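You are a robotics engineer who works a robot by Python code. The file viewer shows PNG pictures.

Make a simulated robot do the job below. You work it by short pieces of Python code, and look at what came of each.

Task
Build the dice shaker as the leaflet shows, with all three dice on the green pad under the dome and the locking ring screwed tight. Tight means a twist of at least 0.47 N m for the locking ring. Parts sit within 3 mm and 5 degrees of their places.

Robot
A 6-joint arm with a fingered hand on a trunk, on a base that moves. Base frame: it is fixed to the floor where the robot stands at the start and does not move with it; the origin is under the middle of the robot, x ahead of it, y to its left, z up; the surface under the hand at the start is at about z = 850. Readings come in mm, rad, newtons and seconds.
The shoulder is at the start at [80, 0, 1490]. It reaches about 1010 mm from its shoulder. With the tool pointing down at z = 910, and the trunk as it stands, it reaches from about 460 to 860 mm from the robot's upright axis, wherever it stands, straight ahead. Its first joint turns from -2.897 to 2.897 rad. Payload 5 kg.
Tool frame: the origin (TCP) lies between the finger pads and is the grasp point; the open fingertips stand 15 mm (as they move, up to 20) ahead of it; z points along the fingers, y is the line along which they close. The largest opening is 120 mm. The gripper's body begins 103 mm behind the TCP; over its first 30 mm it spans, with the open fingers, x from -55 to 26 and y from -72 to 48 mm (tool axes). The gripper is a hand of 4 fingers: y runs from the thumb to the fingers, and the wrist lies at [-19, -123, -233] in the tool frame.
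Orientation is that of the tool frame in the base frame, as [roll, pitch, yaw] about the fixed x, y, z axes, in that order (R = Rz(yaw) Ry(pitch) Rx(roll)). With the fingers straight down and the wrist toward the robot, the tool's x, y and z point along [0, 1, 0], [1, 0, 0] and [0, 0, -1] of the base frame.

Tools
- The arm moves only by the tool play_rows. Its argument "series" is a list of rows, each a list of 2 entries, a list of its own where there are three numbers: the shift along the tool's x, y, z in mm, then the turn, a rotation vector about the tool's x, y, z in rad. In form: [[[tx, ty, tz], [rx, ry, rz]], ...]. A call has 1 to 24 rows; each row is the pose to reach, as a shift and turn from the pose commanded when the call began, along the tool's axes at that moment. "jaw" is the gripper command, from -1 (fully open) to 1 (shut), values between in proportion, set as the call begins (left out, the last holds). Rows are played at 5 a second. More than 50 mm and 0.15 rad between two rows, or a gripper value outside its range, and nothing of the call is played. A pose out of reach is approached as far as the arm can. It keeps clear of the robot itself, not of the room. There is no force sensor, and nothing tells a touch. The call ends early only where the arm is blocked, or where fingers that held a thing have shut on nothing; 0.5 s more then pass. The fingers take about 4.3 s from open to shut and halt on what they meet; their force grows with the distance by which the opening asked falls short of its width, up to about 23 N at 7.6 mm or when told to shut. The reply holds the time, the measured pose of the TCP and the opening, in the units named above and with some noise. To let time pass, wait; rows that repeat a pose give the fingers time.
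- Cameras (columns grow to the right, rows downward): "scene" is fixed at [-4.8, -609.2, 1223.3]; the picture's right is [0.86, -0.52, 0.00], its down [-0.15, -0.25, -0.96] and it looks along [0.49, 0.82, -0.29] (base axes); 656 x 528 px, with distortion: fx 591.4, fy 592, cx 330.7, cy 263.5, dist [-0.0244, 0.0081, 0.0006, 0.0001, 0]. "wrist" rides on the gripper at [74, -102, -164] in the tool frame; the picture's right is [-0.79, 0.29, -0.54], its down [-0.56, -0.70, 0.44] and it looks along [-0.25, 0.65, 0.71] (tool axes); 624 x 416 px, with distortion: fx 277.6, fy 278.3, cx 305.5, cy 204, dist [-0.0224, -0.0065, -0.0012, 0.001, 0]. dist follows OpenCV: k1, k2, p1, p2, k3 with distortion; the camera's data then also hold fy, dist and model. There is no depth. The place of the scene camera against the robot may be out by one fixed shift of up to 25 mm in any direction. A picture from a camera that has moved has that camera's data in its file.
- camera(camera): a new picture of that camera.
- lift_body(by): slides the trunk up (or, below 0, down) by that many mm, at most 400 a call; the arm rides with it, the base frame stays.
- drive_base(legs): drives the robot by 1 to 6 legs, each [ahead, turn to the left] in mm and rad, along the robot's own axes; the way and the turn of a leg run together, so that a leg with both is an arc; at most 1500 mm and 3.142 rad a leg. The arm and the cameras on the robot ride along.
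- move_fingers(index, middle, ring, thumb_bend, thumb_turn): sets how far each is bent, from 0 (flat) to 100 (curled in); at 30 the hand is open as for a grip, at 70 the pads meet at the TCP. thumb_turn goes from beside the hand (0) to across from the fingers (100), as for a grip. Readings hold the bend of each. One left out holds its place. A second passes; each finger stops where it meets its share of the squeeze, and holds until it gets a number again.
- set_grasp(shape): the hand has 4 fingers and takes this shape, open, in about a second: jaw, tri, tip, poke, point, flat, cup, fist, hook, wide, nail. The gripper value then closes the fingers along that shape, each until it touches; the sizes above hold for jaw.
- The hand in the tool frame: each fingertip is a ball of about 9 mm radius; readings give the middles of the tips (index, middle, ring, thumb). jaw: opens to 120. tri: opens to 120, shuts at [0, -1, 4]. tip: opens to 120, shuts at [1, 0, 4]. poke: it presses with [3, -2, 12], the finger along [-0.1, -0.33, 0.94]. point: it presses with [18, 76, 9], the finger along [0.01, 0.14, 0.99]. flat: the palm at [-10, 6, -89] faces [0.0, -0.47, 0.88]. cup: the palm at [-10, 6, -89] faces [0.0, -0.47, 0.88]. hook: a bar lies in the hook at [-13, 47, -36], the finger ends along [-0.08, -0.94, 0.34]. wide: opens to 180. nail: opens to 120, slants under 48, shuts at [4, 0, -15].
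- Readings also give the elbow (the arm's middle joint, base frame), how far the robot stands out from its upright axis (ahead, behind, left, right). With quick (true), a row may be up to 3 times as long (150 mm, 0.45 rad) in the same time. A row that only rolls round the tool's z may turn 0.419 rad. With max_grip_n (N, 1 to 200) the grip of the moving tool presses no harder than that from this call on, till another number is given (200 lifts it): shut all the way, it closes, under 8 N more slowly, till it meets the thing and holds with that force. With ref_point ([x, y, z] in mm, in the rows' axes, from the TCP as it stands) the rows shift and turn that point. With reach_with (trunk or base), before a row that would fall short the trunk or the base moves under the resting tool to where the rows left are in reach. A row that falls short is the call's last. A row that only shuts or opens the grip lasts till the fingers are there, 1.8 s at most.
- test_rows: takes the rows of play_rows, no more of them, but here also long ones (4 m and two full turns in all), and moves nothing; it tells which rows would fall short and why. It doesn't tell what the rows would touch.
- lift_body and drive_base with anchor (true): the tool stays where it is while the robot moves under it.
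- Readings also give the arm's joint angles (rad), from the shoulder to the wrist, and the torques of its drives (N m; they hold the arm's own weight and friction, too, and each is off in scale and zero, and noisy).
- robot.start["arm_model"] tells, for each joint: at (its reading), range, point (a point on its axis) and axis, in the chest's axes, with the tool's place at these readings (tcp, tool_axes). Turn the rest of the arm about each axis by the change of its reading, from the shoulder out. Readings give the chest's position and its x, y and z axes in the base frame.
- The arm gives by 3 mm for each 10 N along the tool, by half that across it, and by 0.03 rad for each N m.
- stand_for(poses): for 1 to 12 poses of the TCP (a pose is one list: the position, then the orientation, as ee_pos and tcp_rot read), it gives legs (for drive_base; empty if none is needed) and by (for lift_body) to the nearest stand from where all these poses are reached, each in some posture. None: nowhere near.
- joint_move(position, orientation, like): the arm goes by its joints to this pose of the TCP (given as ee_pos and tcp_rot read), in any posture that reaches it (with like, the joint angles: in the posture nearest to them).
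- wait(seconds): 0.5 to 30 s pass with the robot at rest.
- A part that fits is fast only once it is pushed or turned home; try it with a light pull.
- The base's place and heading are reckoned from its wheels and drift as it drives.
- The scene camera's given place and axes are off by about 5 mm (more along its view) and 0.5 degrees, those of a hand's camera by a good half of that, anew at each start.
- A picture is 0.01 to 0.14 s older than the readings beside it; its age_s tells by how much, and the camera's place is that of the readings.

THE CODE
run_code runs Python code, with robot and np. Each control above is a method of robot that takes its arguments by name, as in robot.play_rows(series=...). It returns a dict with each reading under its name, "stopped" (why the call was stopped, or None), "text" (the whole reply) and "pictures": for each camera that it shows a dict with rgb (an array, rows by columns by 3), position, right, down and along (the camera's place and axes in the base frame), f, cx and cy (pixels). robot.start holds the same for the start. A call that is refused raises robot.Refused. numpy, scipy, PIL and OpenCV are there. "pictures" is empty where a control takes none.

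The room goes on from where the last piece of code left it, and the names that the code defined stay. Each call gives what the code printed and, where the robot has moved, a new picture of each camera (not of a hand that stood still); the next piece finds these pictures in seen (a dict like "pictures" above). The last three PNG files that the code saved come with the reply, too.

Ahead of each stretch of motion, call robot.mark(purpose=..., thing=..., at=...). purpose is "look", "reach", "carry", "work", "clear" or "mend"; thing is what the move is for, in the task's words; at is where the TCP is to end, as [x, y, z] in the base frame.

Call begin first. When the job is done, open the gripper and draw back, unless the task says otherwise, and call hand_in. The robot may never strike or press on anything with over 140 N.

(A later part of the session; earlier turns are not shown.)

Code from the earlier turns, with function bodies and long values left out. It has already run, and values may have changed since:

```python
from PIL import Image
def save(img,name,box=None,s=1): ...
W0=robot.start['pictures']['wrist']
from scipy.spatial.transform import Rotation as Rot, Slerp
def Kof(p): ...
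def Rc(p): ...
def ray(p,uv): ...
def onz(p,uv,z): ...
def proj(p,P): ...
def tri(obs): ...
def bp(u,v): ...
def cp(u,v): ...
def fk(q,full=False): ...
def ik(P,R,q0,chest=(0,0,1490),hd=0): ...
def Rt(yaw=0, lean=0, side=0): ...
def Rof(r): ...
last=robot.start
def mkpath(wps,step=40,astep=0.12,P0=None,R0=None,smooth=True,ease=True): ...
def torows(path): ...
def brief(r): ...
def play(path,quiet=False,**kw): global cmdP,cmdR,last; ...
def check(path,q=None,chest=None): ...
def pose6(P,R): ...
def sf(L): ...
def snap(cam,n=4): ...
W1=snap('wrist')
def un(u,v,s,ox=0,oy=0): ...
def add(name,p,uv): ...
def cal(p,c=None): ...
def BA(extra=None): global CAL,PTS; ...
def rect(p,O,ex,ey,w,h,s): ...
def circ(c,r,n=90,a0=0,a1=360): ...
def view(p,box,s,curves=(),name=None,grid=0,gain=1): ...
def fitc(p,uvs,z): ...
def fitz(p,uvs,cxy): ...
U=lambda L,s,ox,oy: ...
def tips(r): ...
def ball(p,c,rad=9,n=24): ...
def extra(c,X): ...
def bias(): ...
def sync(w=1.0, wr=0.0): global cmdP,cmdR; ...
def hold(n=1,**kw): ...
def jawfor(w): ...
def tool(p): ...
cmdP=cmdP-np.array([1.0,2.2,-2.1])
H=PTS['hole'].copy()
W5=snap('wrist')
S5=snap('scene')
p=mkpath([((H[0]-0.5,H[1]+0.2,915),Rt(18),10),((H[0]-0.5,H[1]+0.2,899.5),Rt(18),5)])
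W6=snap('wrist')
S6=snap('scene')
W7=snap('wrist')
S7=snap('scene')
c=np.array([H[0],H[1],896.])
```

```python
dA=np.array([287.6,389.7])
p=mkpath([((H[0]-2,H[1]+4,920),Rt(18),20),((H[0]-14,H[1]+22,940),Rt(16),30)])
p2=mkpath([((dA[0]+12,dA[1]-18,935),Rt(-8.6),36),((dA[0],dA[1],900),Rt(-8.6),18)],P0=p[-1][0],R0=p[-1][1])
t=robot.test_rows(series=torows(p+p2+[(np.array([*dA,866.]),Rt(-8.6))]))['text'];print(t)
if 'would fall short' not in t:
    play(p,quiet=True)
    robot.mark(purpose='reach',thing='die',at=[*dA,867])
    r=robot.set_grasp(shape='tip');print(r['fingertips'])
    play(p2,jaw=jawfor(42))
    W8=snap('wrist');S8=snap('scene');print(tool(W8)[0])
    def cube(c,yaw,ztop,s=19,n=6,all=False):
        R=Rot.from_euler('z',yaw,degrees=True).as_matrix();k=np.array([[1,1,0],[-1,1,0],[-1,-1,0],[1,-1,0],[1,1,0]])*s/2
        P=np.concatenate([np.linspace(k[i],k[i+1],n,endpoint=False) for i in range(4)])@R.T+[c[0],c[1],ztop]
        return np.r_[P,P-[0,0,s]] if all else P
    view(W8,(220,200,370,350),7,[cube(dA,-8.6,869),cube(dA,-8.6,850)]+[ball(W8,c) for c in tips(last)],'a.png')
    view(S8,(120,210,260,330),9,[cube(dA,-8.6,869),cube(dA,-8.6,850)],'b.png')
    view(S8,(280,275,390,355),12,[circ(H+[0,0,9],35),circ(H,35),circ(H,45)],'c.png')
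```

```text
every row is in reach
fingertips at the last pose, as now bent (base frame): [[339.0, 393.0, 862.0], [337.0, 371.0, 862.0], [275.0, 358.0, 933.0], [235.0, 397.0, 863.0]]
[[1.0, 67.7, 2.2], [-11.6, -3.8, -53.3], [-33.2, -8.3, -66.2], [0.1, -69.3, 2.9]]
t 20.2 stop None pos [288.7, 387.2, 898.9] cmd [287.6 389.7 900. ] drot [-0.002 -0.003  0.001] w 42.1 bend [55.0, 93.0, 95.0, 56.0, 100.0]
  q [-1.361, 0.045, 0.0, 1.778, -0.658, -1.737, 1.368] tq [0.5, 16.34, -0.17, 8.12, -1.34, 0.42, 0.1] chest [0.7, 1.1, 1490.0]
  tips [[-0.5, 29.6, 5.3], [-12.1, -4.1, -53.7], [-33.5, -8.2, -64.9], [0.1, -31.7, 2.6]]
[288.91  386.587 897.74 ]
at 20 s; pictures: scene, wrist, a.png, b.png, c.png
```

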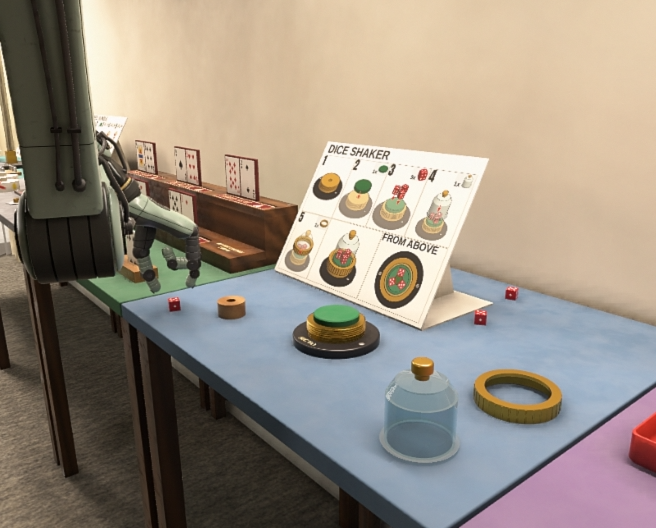

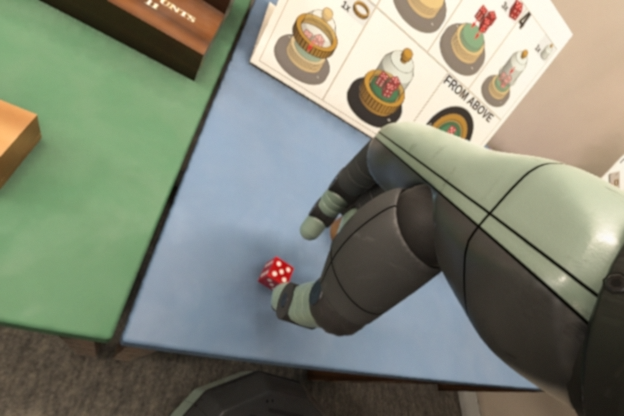

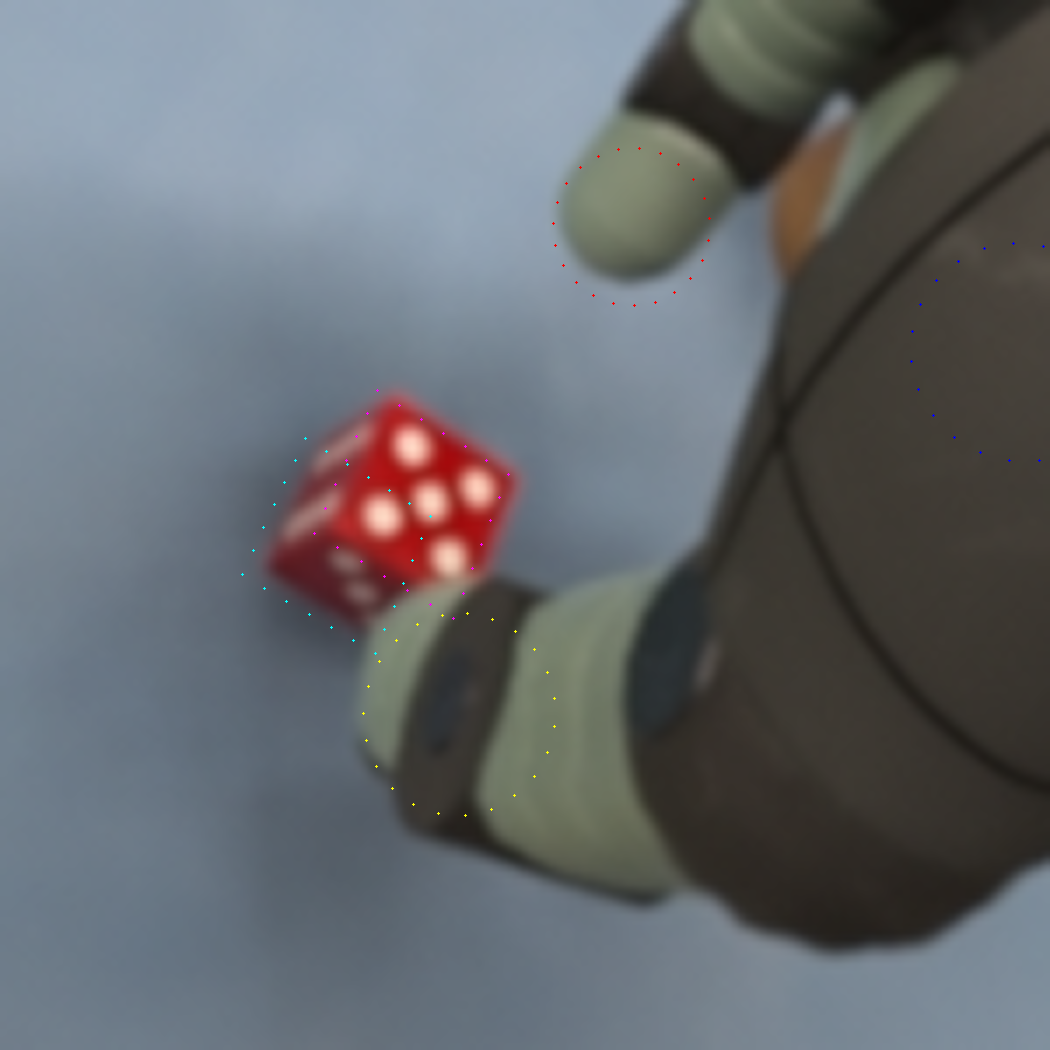

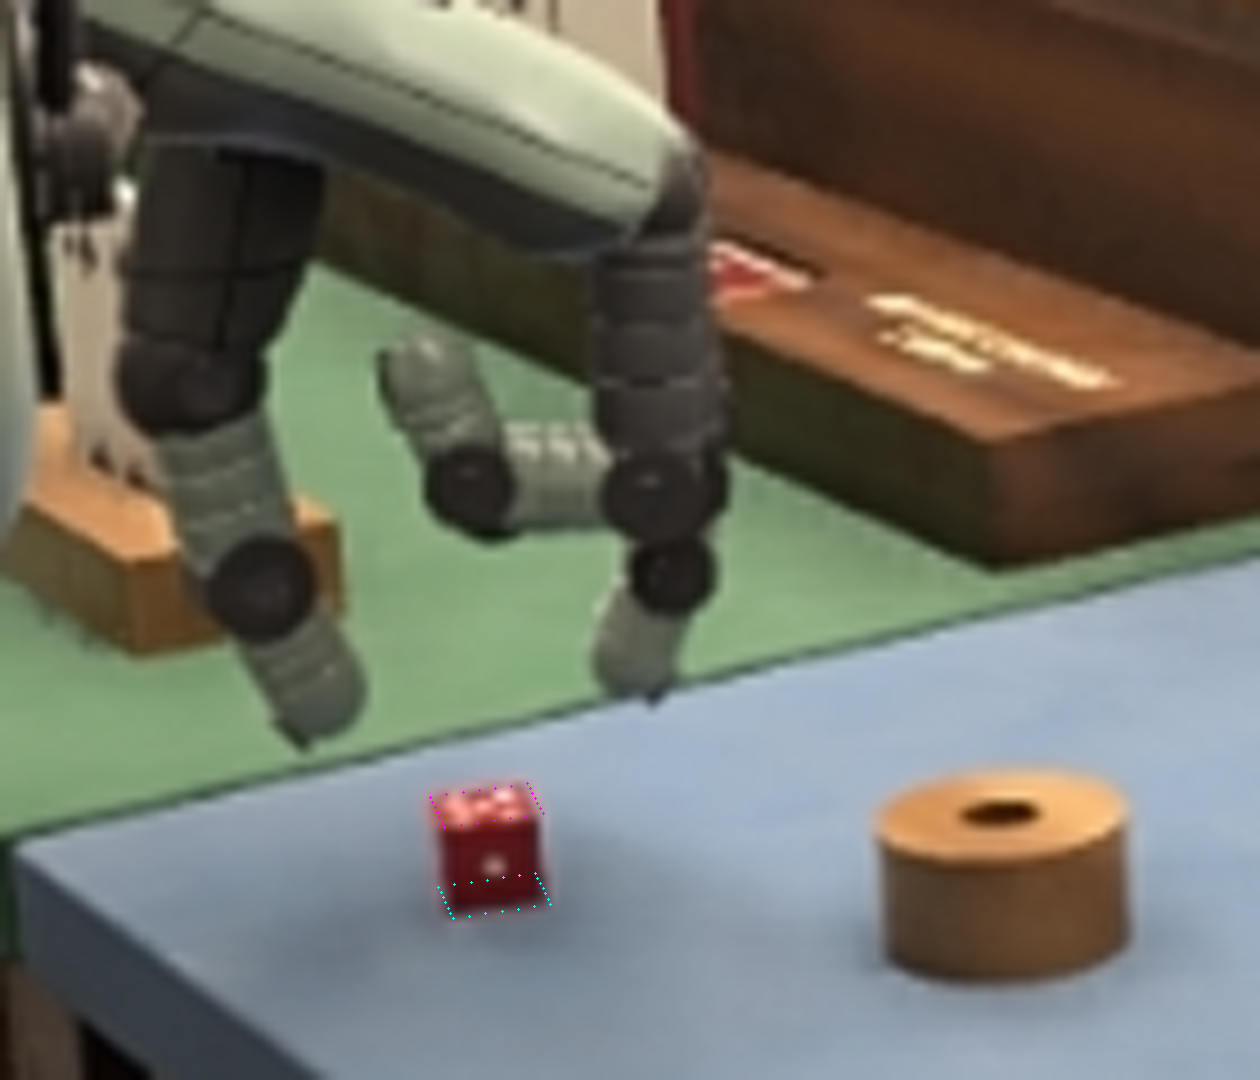

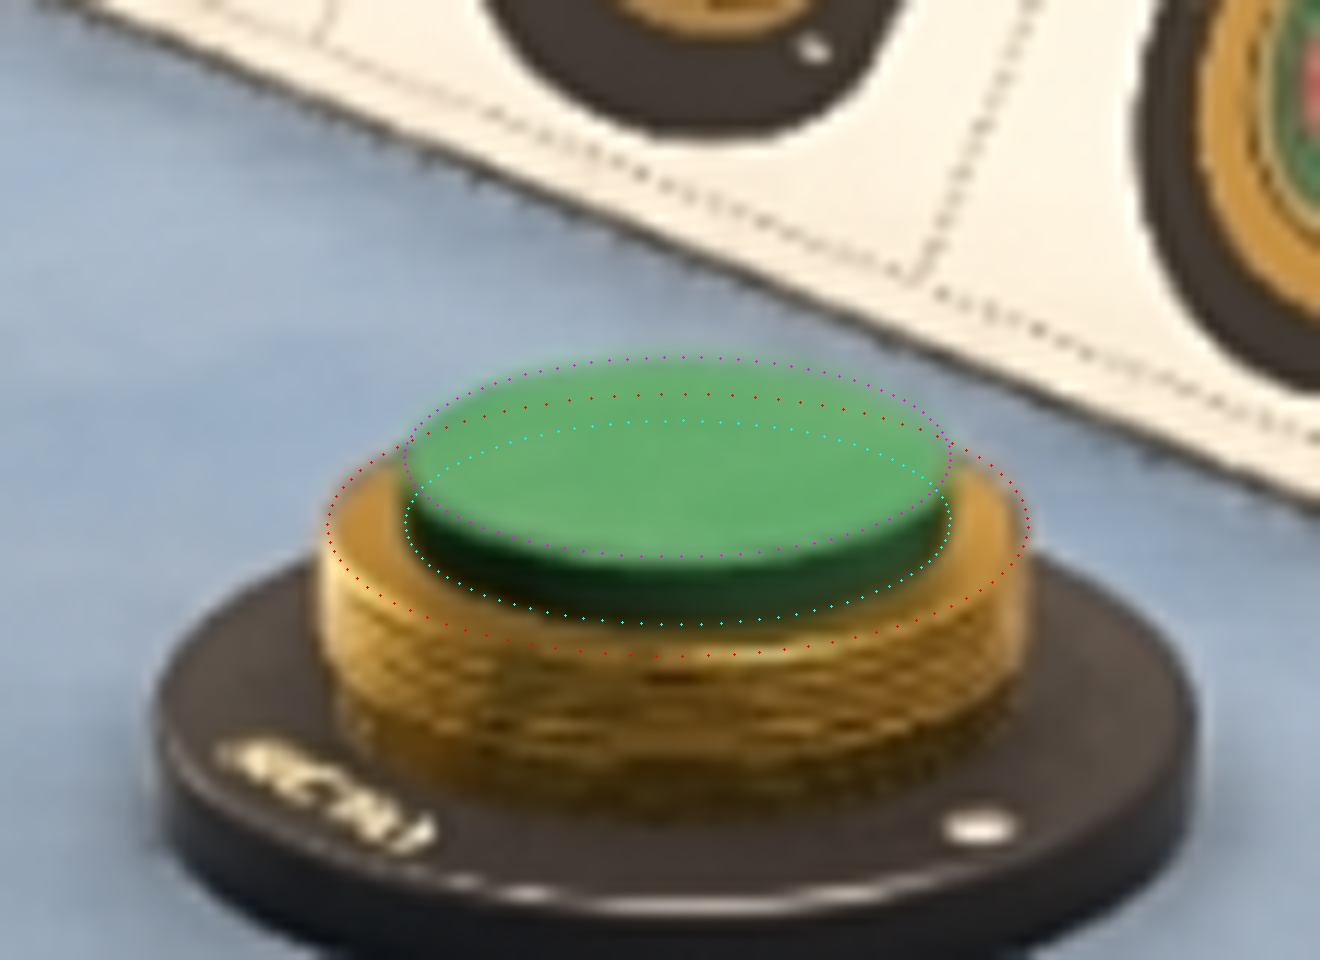

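```python
pp=np.array([onz(cal(W8),uv,868.3) for uv in U([(430,501),(411,445),(478,488),(449,557),(382,516)],7,220,200)]);print(pp)
def pipyaw(pp):
    c=pp.mean(0);z=sum(((p[0]-c[0])+1j*(p[1]-c[1]))**4 for p in pp);return c,np.degrees(np.angle(-z))/4
dA,yA=pipyaw(pp);print(dA,yA)
RA=Rt(-8.6)
play(mkpath([((dA[0],dA[1]+0.8,866.8),RA)],step=12),jaw=jawfor(34))
W9=snap('wrist',2);print(tool(W9)[0])
view(W9,(230,190,380,340),7,[cube(dA,-8.6,868.3,18)]+[ball(W9,c) for c in tips(last)],'a.png')
view(snap('scene',3),(130,250,230,330),12,[cube(dA,-8.6,868.3,18)],'b.png')
```

```text
[[288.82  387.529 868.3  ]
 [294.246 391.527 868.3  ]
 [292.717 381.942 868.3  ]
 [283.48  383.596 868.3  ]
 [284.846 392.85  868.3  ]]
[288.822 387.489 868.3  ] -8.911346686028654
t 21.4 stop None pos [289.5, 389.4, 867.3] cmd [288.822 388.289 866.8  ] drot [ 0.    -0.004  0.003] w 35.8 bend [58.0, 93.0, 95.0, 58.0, 100.0]
  q [-1.358, 0.04, 0.0, 1.689, -0.649, -1.658, 1.424] tq [0.37, 15.89, -0.71, 8.33, -1.43, 0.35, 0.05] chest [0.7, 0.9, 1490.0]
  tips [[0.8, 26.3, 5.3], [-10.7, -4.9, -56.5], [-33.5, -8.2, -64.9], [-0.1, -27.0, 3.0]]
[289.865 389.31  866.97 ]
at 21 s; pictures: scene, wrist, a.png, b.png
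```

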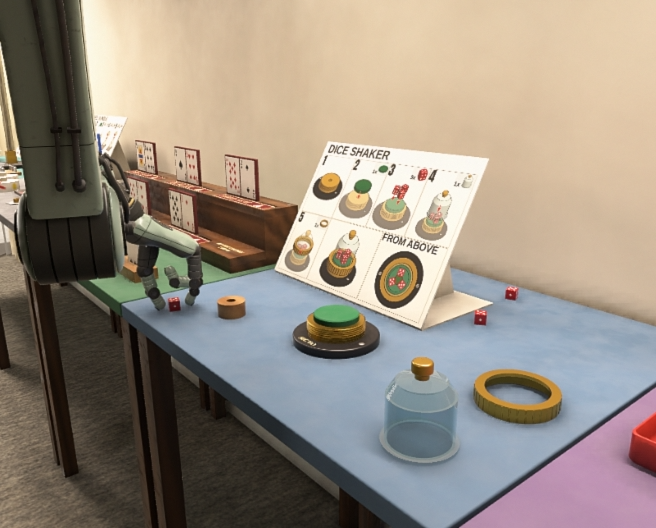

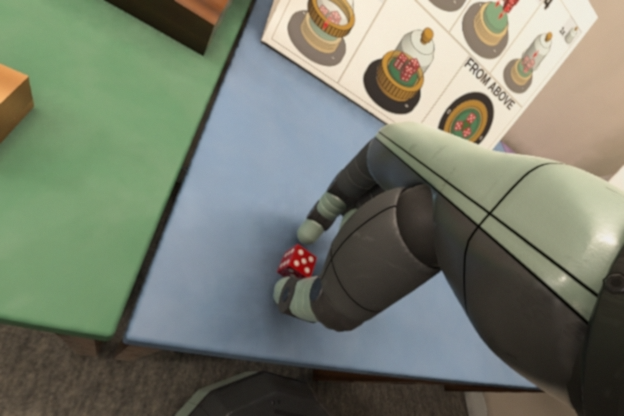

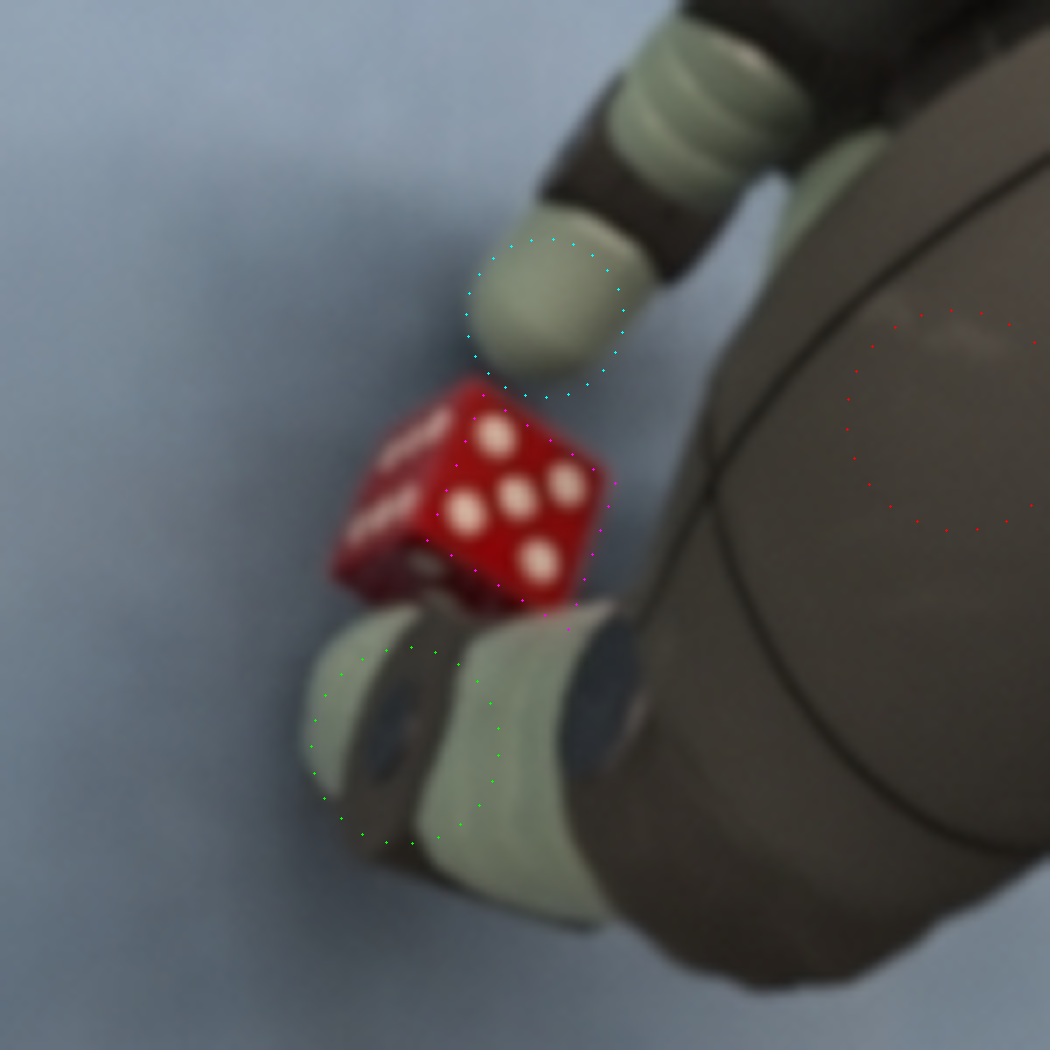

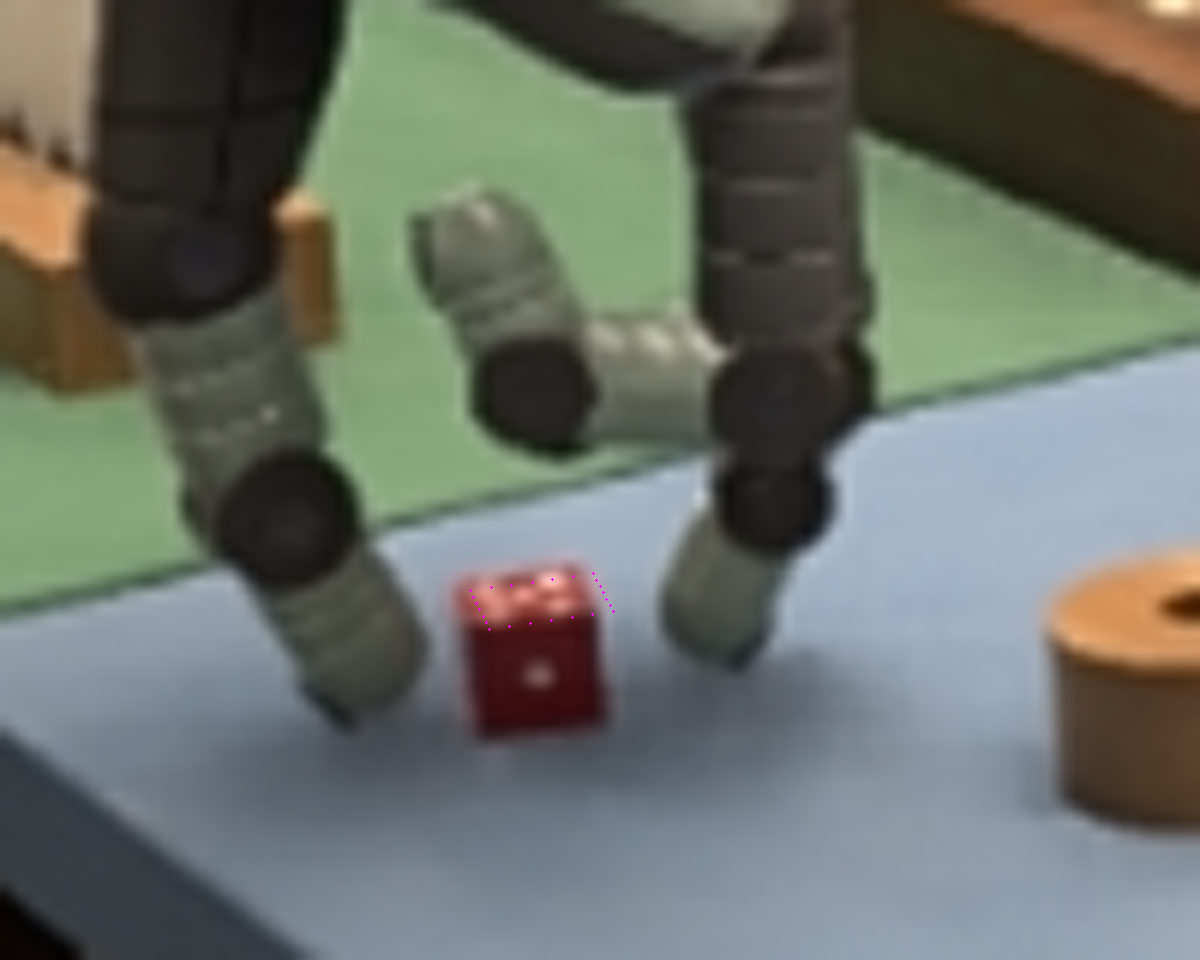

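```python
hold(1,jaw=1,max_grip_n=8)
W10=snap('wrist',2)
AZ=7.8
def slot(k,r=17): a=np.radians(AZ+120*k);return H[:2]+r*np.array([np.cos(a),np.sin(a)])
if 12<last['grip_width']<21:
    s=slot(0)
    robot.mark(purpose='carry',thing='die',at=[*s,912])
    play(mkpath([((cmdP[0],cmdP[1],890),RA,12),((cmdP[0]+14,cmdP[1]-25,930),Rt(-6),30),((s[0]-12,s[1]+18,942),Rt(AZ),45),((*s,925),Rt(AZ),16)]))
W11=snap('wrist',2);S11=snap('scene',3);print(tool(W11)[0])
Image.fromarray(np.hstack([view(W10,(260,220,350,310),7),view(W11,(260,220,350,310),7)])).save('c.png')
view(W11,(200,190,380,350),6,[cube(s,AZ,926.3,18),circ(H+[0,0,9],35)],'a.png')
view(S11,(290,265,390,345),12,[cube(s,AZ,926.3,18)],'b.png')
```

```text
t 23.3 stop None pos [289.5, 389.3, 867.3] cmd [288.822 388.289 866.8  ] drot [ 0.    -0.004  0.003] w 17.4 bend [66.0, 97.0, 99.0, 64.0, 100.0]
  q [-1.358, 0.038, 0.0, 1.689, -0.649, -1.658, 1.424] tq [0.16, 16.45, -0.39, 8.15, -1.45, 0.33, 0.06] chest [0.7, 0.9, 1490.0]
  tips [[2.8, 15.5, 5.1], [-11.2, -4.1, -64.2], [-33.2, -8.5, -71.7], [0.1, -17.7, 2.7]]
t 26.4 stop None pos [476.8, 126.1, 927.0] cmd [477.78  125.138 925.   ] drot [0.005 0.    0.   ] w 15.5 bend [65.0, 100.0, 100.0, 64.0, 100.0]
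  q [-0.309, -0.195, 0.0, 2.105, -0.105, -1.271, 0.171] tq [-0.09, 9.51, -0.23, 8.84, -0.3, 1.21, 0.13] chest [0.9, 0.8, 1490.0]
  tips [[1.9, 16.2, 4.6], [-10.8, -3.0, -68.9], [-33.0, -5.1, -78.6], [0.8, -18.5, 2.9]]
[477.592 126.396 926.366]
at 26 s; pictures: scene, wrist, c.png, a.png, b.png
```

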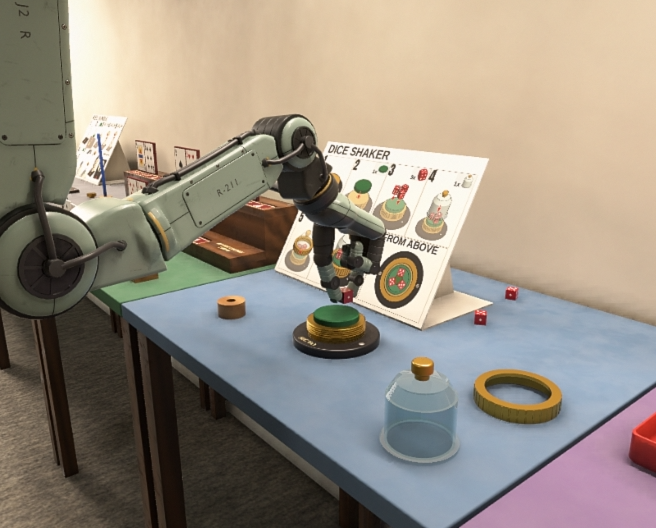

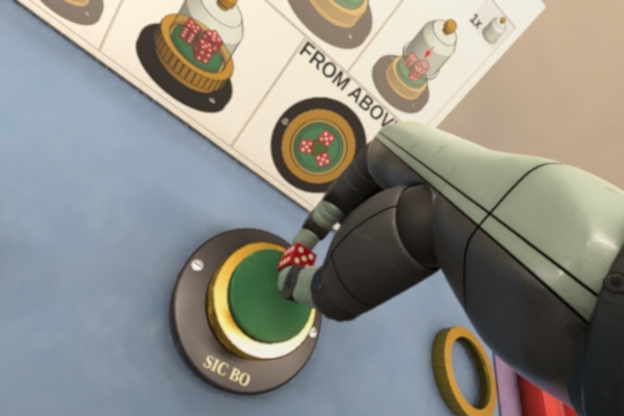

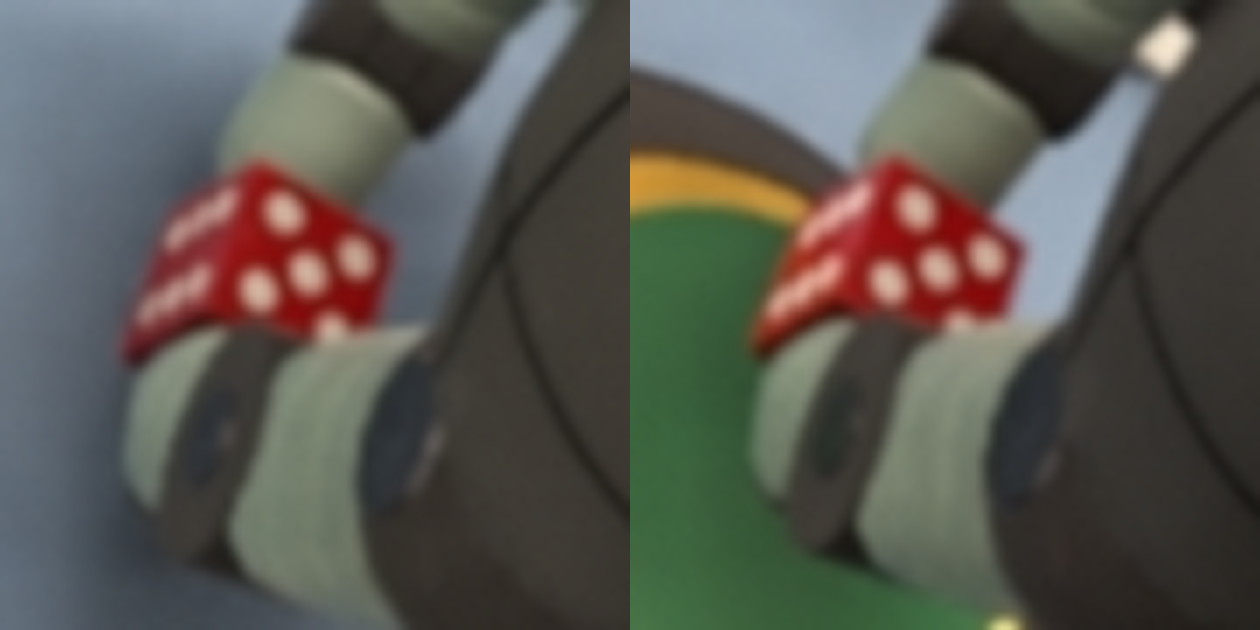

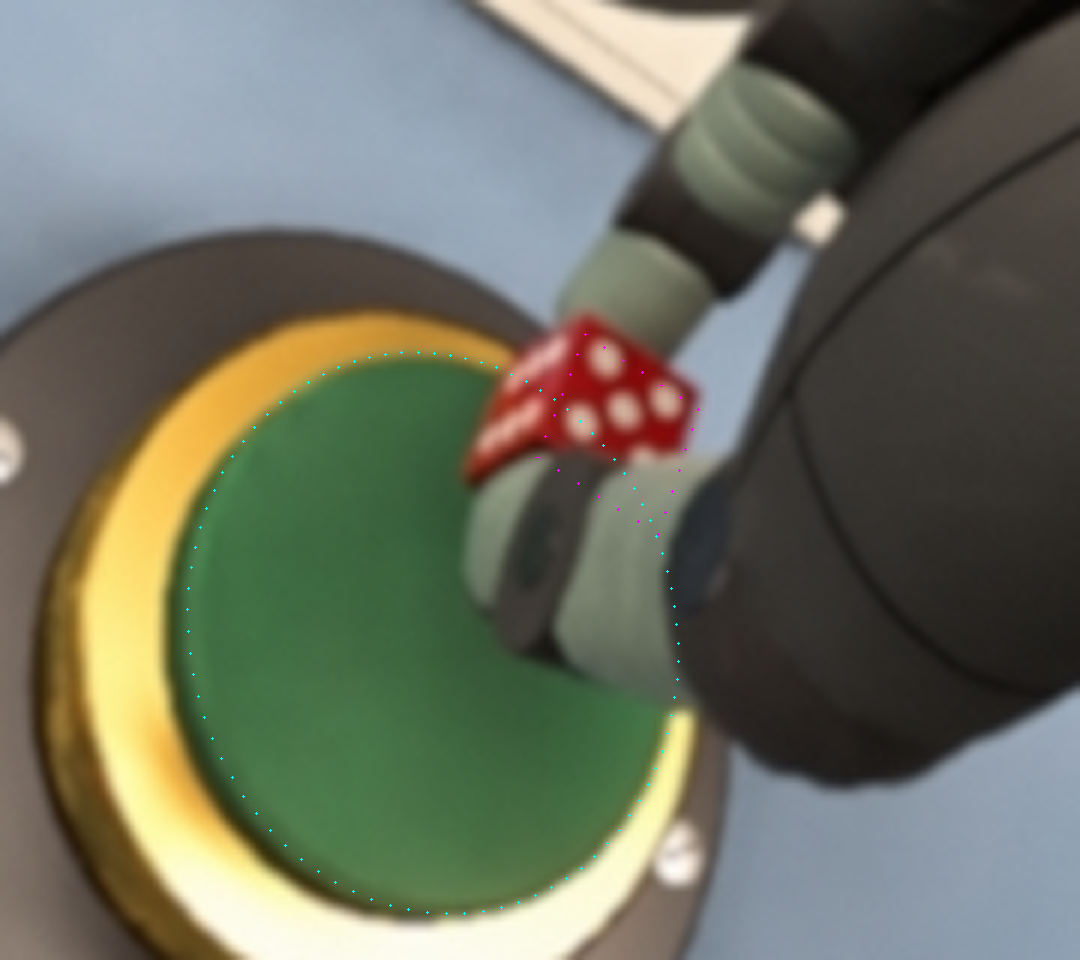

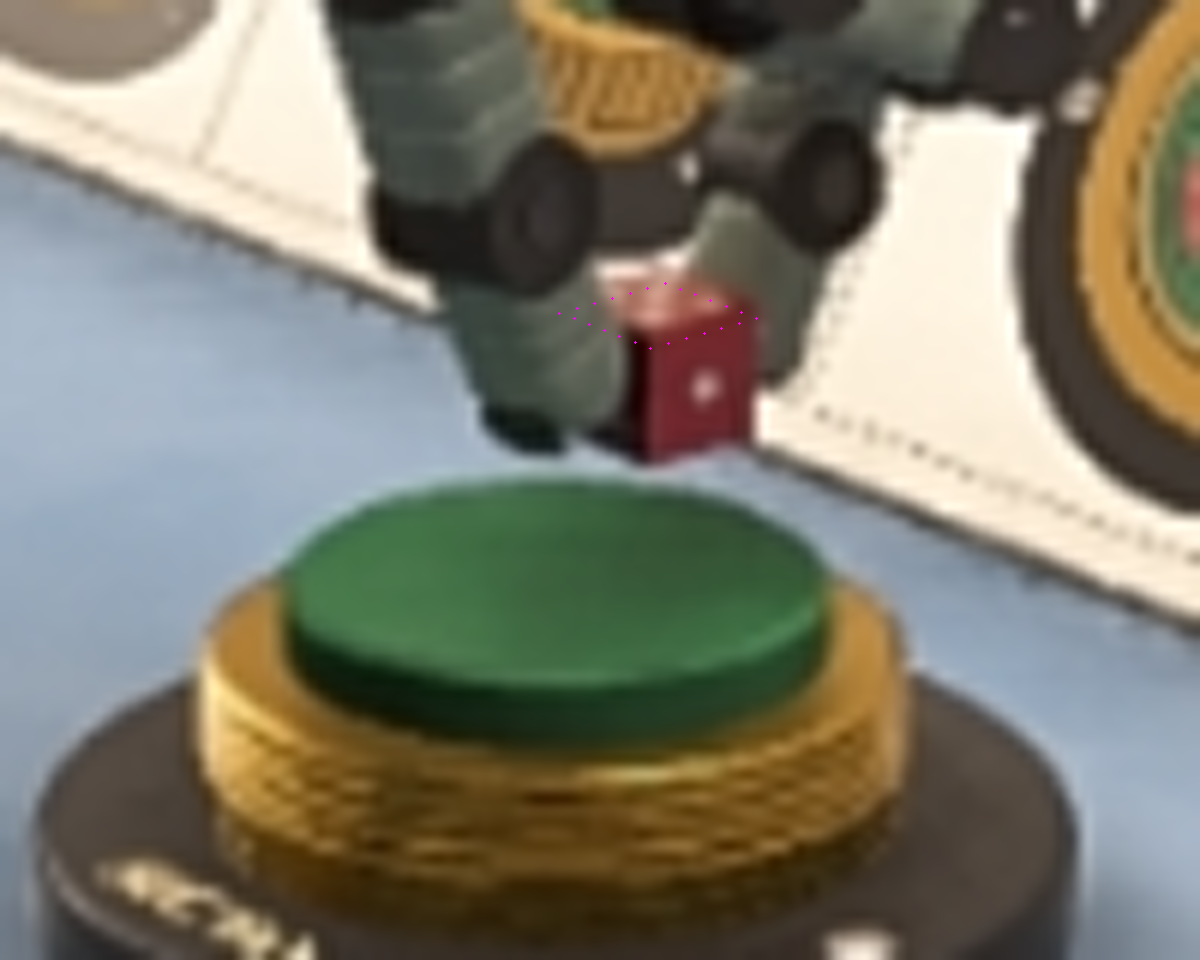

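```python
play(mkpath([((s[0],s[1]-0.8,910.8),Rt(AZ))],step=6))
robot.mark(purpose='clear',thing='die',at=[s[0]+5,s[1]-15,950])
hold(1,jaw=jawfor(34))
W12=snap('wrist',2)
play(mkpath([((s[0],s[1]-1,935),Rt(AZ),14),((s[0]+6,s[1]-22,955),Rt(AZ+5),25)]))
W13=snap('wrist',3);S13=snap('scene',4);print(tool(W13)[0])
view(W13,(150,190,330,370),6,[cube(s,AZ,913,18),circ(H+[0,0,9],35)],'a.png')
Image.fromarray(np.hstack([rect(p,PTS[k],[1,0,0],[0,1,0],50,50,9) for p,k in [(W0,'dieB'),(W1,'dieB'),(W0,'dieC')]])).save('b.png')
view(S13,(410,245,540,335),10,name='c.png')
```

```text
t 27.7 stop None pos [477.3, 125.0, 912.7] cmd [477.78  124.338 910.8  ] drot [ 0.005 -0.001  0.   ] w 15.5 bend [65.0, 100.0, 100.0, 64.0, 100.0]
  q [-0.304, -0.206, 0.0, 2.072, -0.105, -1.227, 0.171] tq [0.89, 7.77, -0.24, 8.36, -0.33, 0.92, -0.01] chest [0.5, 0.9, 1490.0]
  tips [[2.4, 14.8, 5.0], [-10.8, -3.0, -68.9], [-33.0, -5.1, -78.6], [0.8, -18.5, 2.9]]
t 29.4 stop None pos [476.7, 123.6, 911.5] cmd [477.78  124.338 910.8  ] drot [ 0.005 -0.001  0.   ] w 33.8 bend [57.0, 94.0, 95.0, 58.0, 100.0]
  q [-0.304, -0.206, 0.0, 2.07, -0.105, -1.225, 0.171] tq [0.23, 9.9, -0.53, 9.05, -0.22, 1.14, 0.06] chest [0.7, 0.8, 1490.0]
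  tips [[1.1, 26.2, 5.0], [-11.0, -4.7, -57.8], [-33.1, -8.0, -66.2], [-0.5, -26.7, 3.7]]
t 30.6 stop None pos [484.3, 103.3, 955.3] cmd [483.78  103.138 955.   ] drot [ 0.001 -0.004 -0.   ] w 33.8 bend [57.0, 93.0, 95.0, 58.0, 100.0]
  q [-0.194, -0.173, 0.0, 2.173, 0.019, -1.351, -0.028] tq [-0.23, 10.44, -0.63, 8.58, 0.14, 1.19, 0.02] chest [0.8, 0.7, 1489.9]
  tips [[1.1, 26.2, 5.0], [-10.9, -4.5, -56.1], [-33.1, -8.0, -66.2], [-0.5, -26.7, 3.7]]
[485.006 101.698 955.26 ]
at 31 s; pictures: scene, wrist, a.png, b.png, c.png
```

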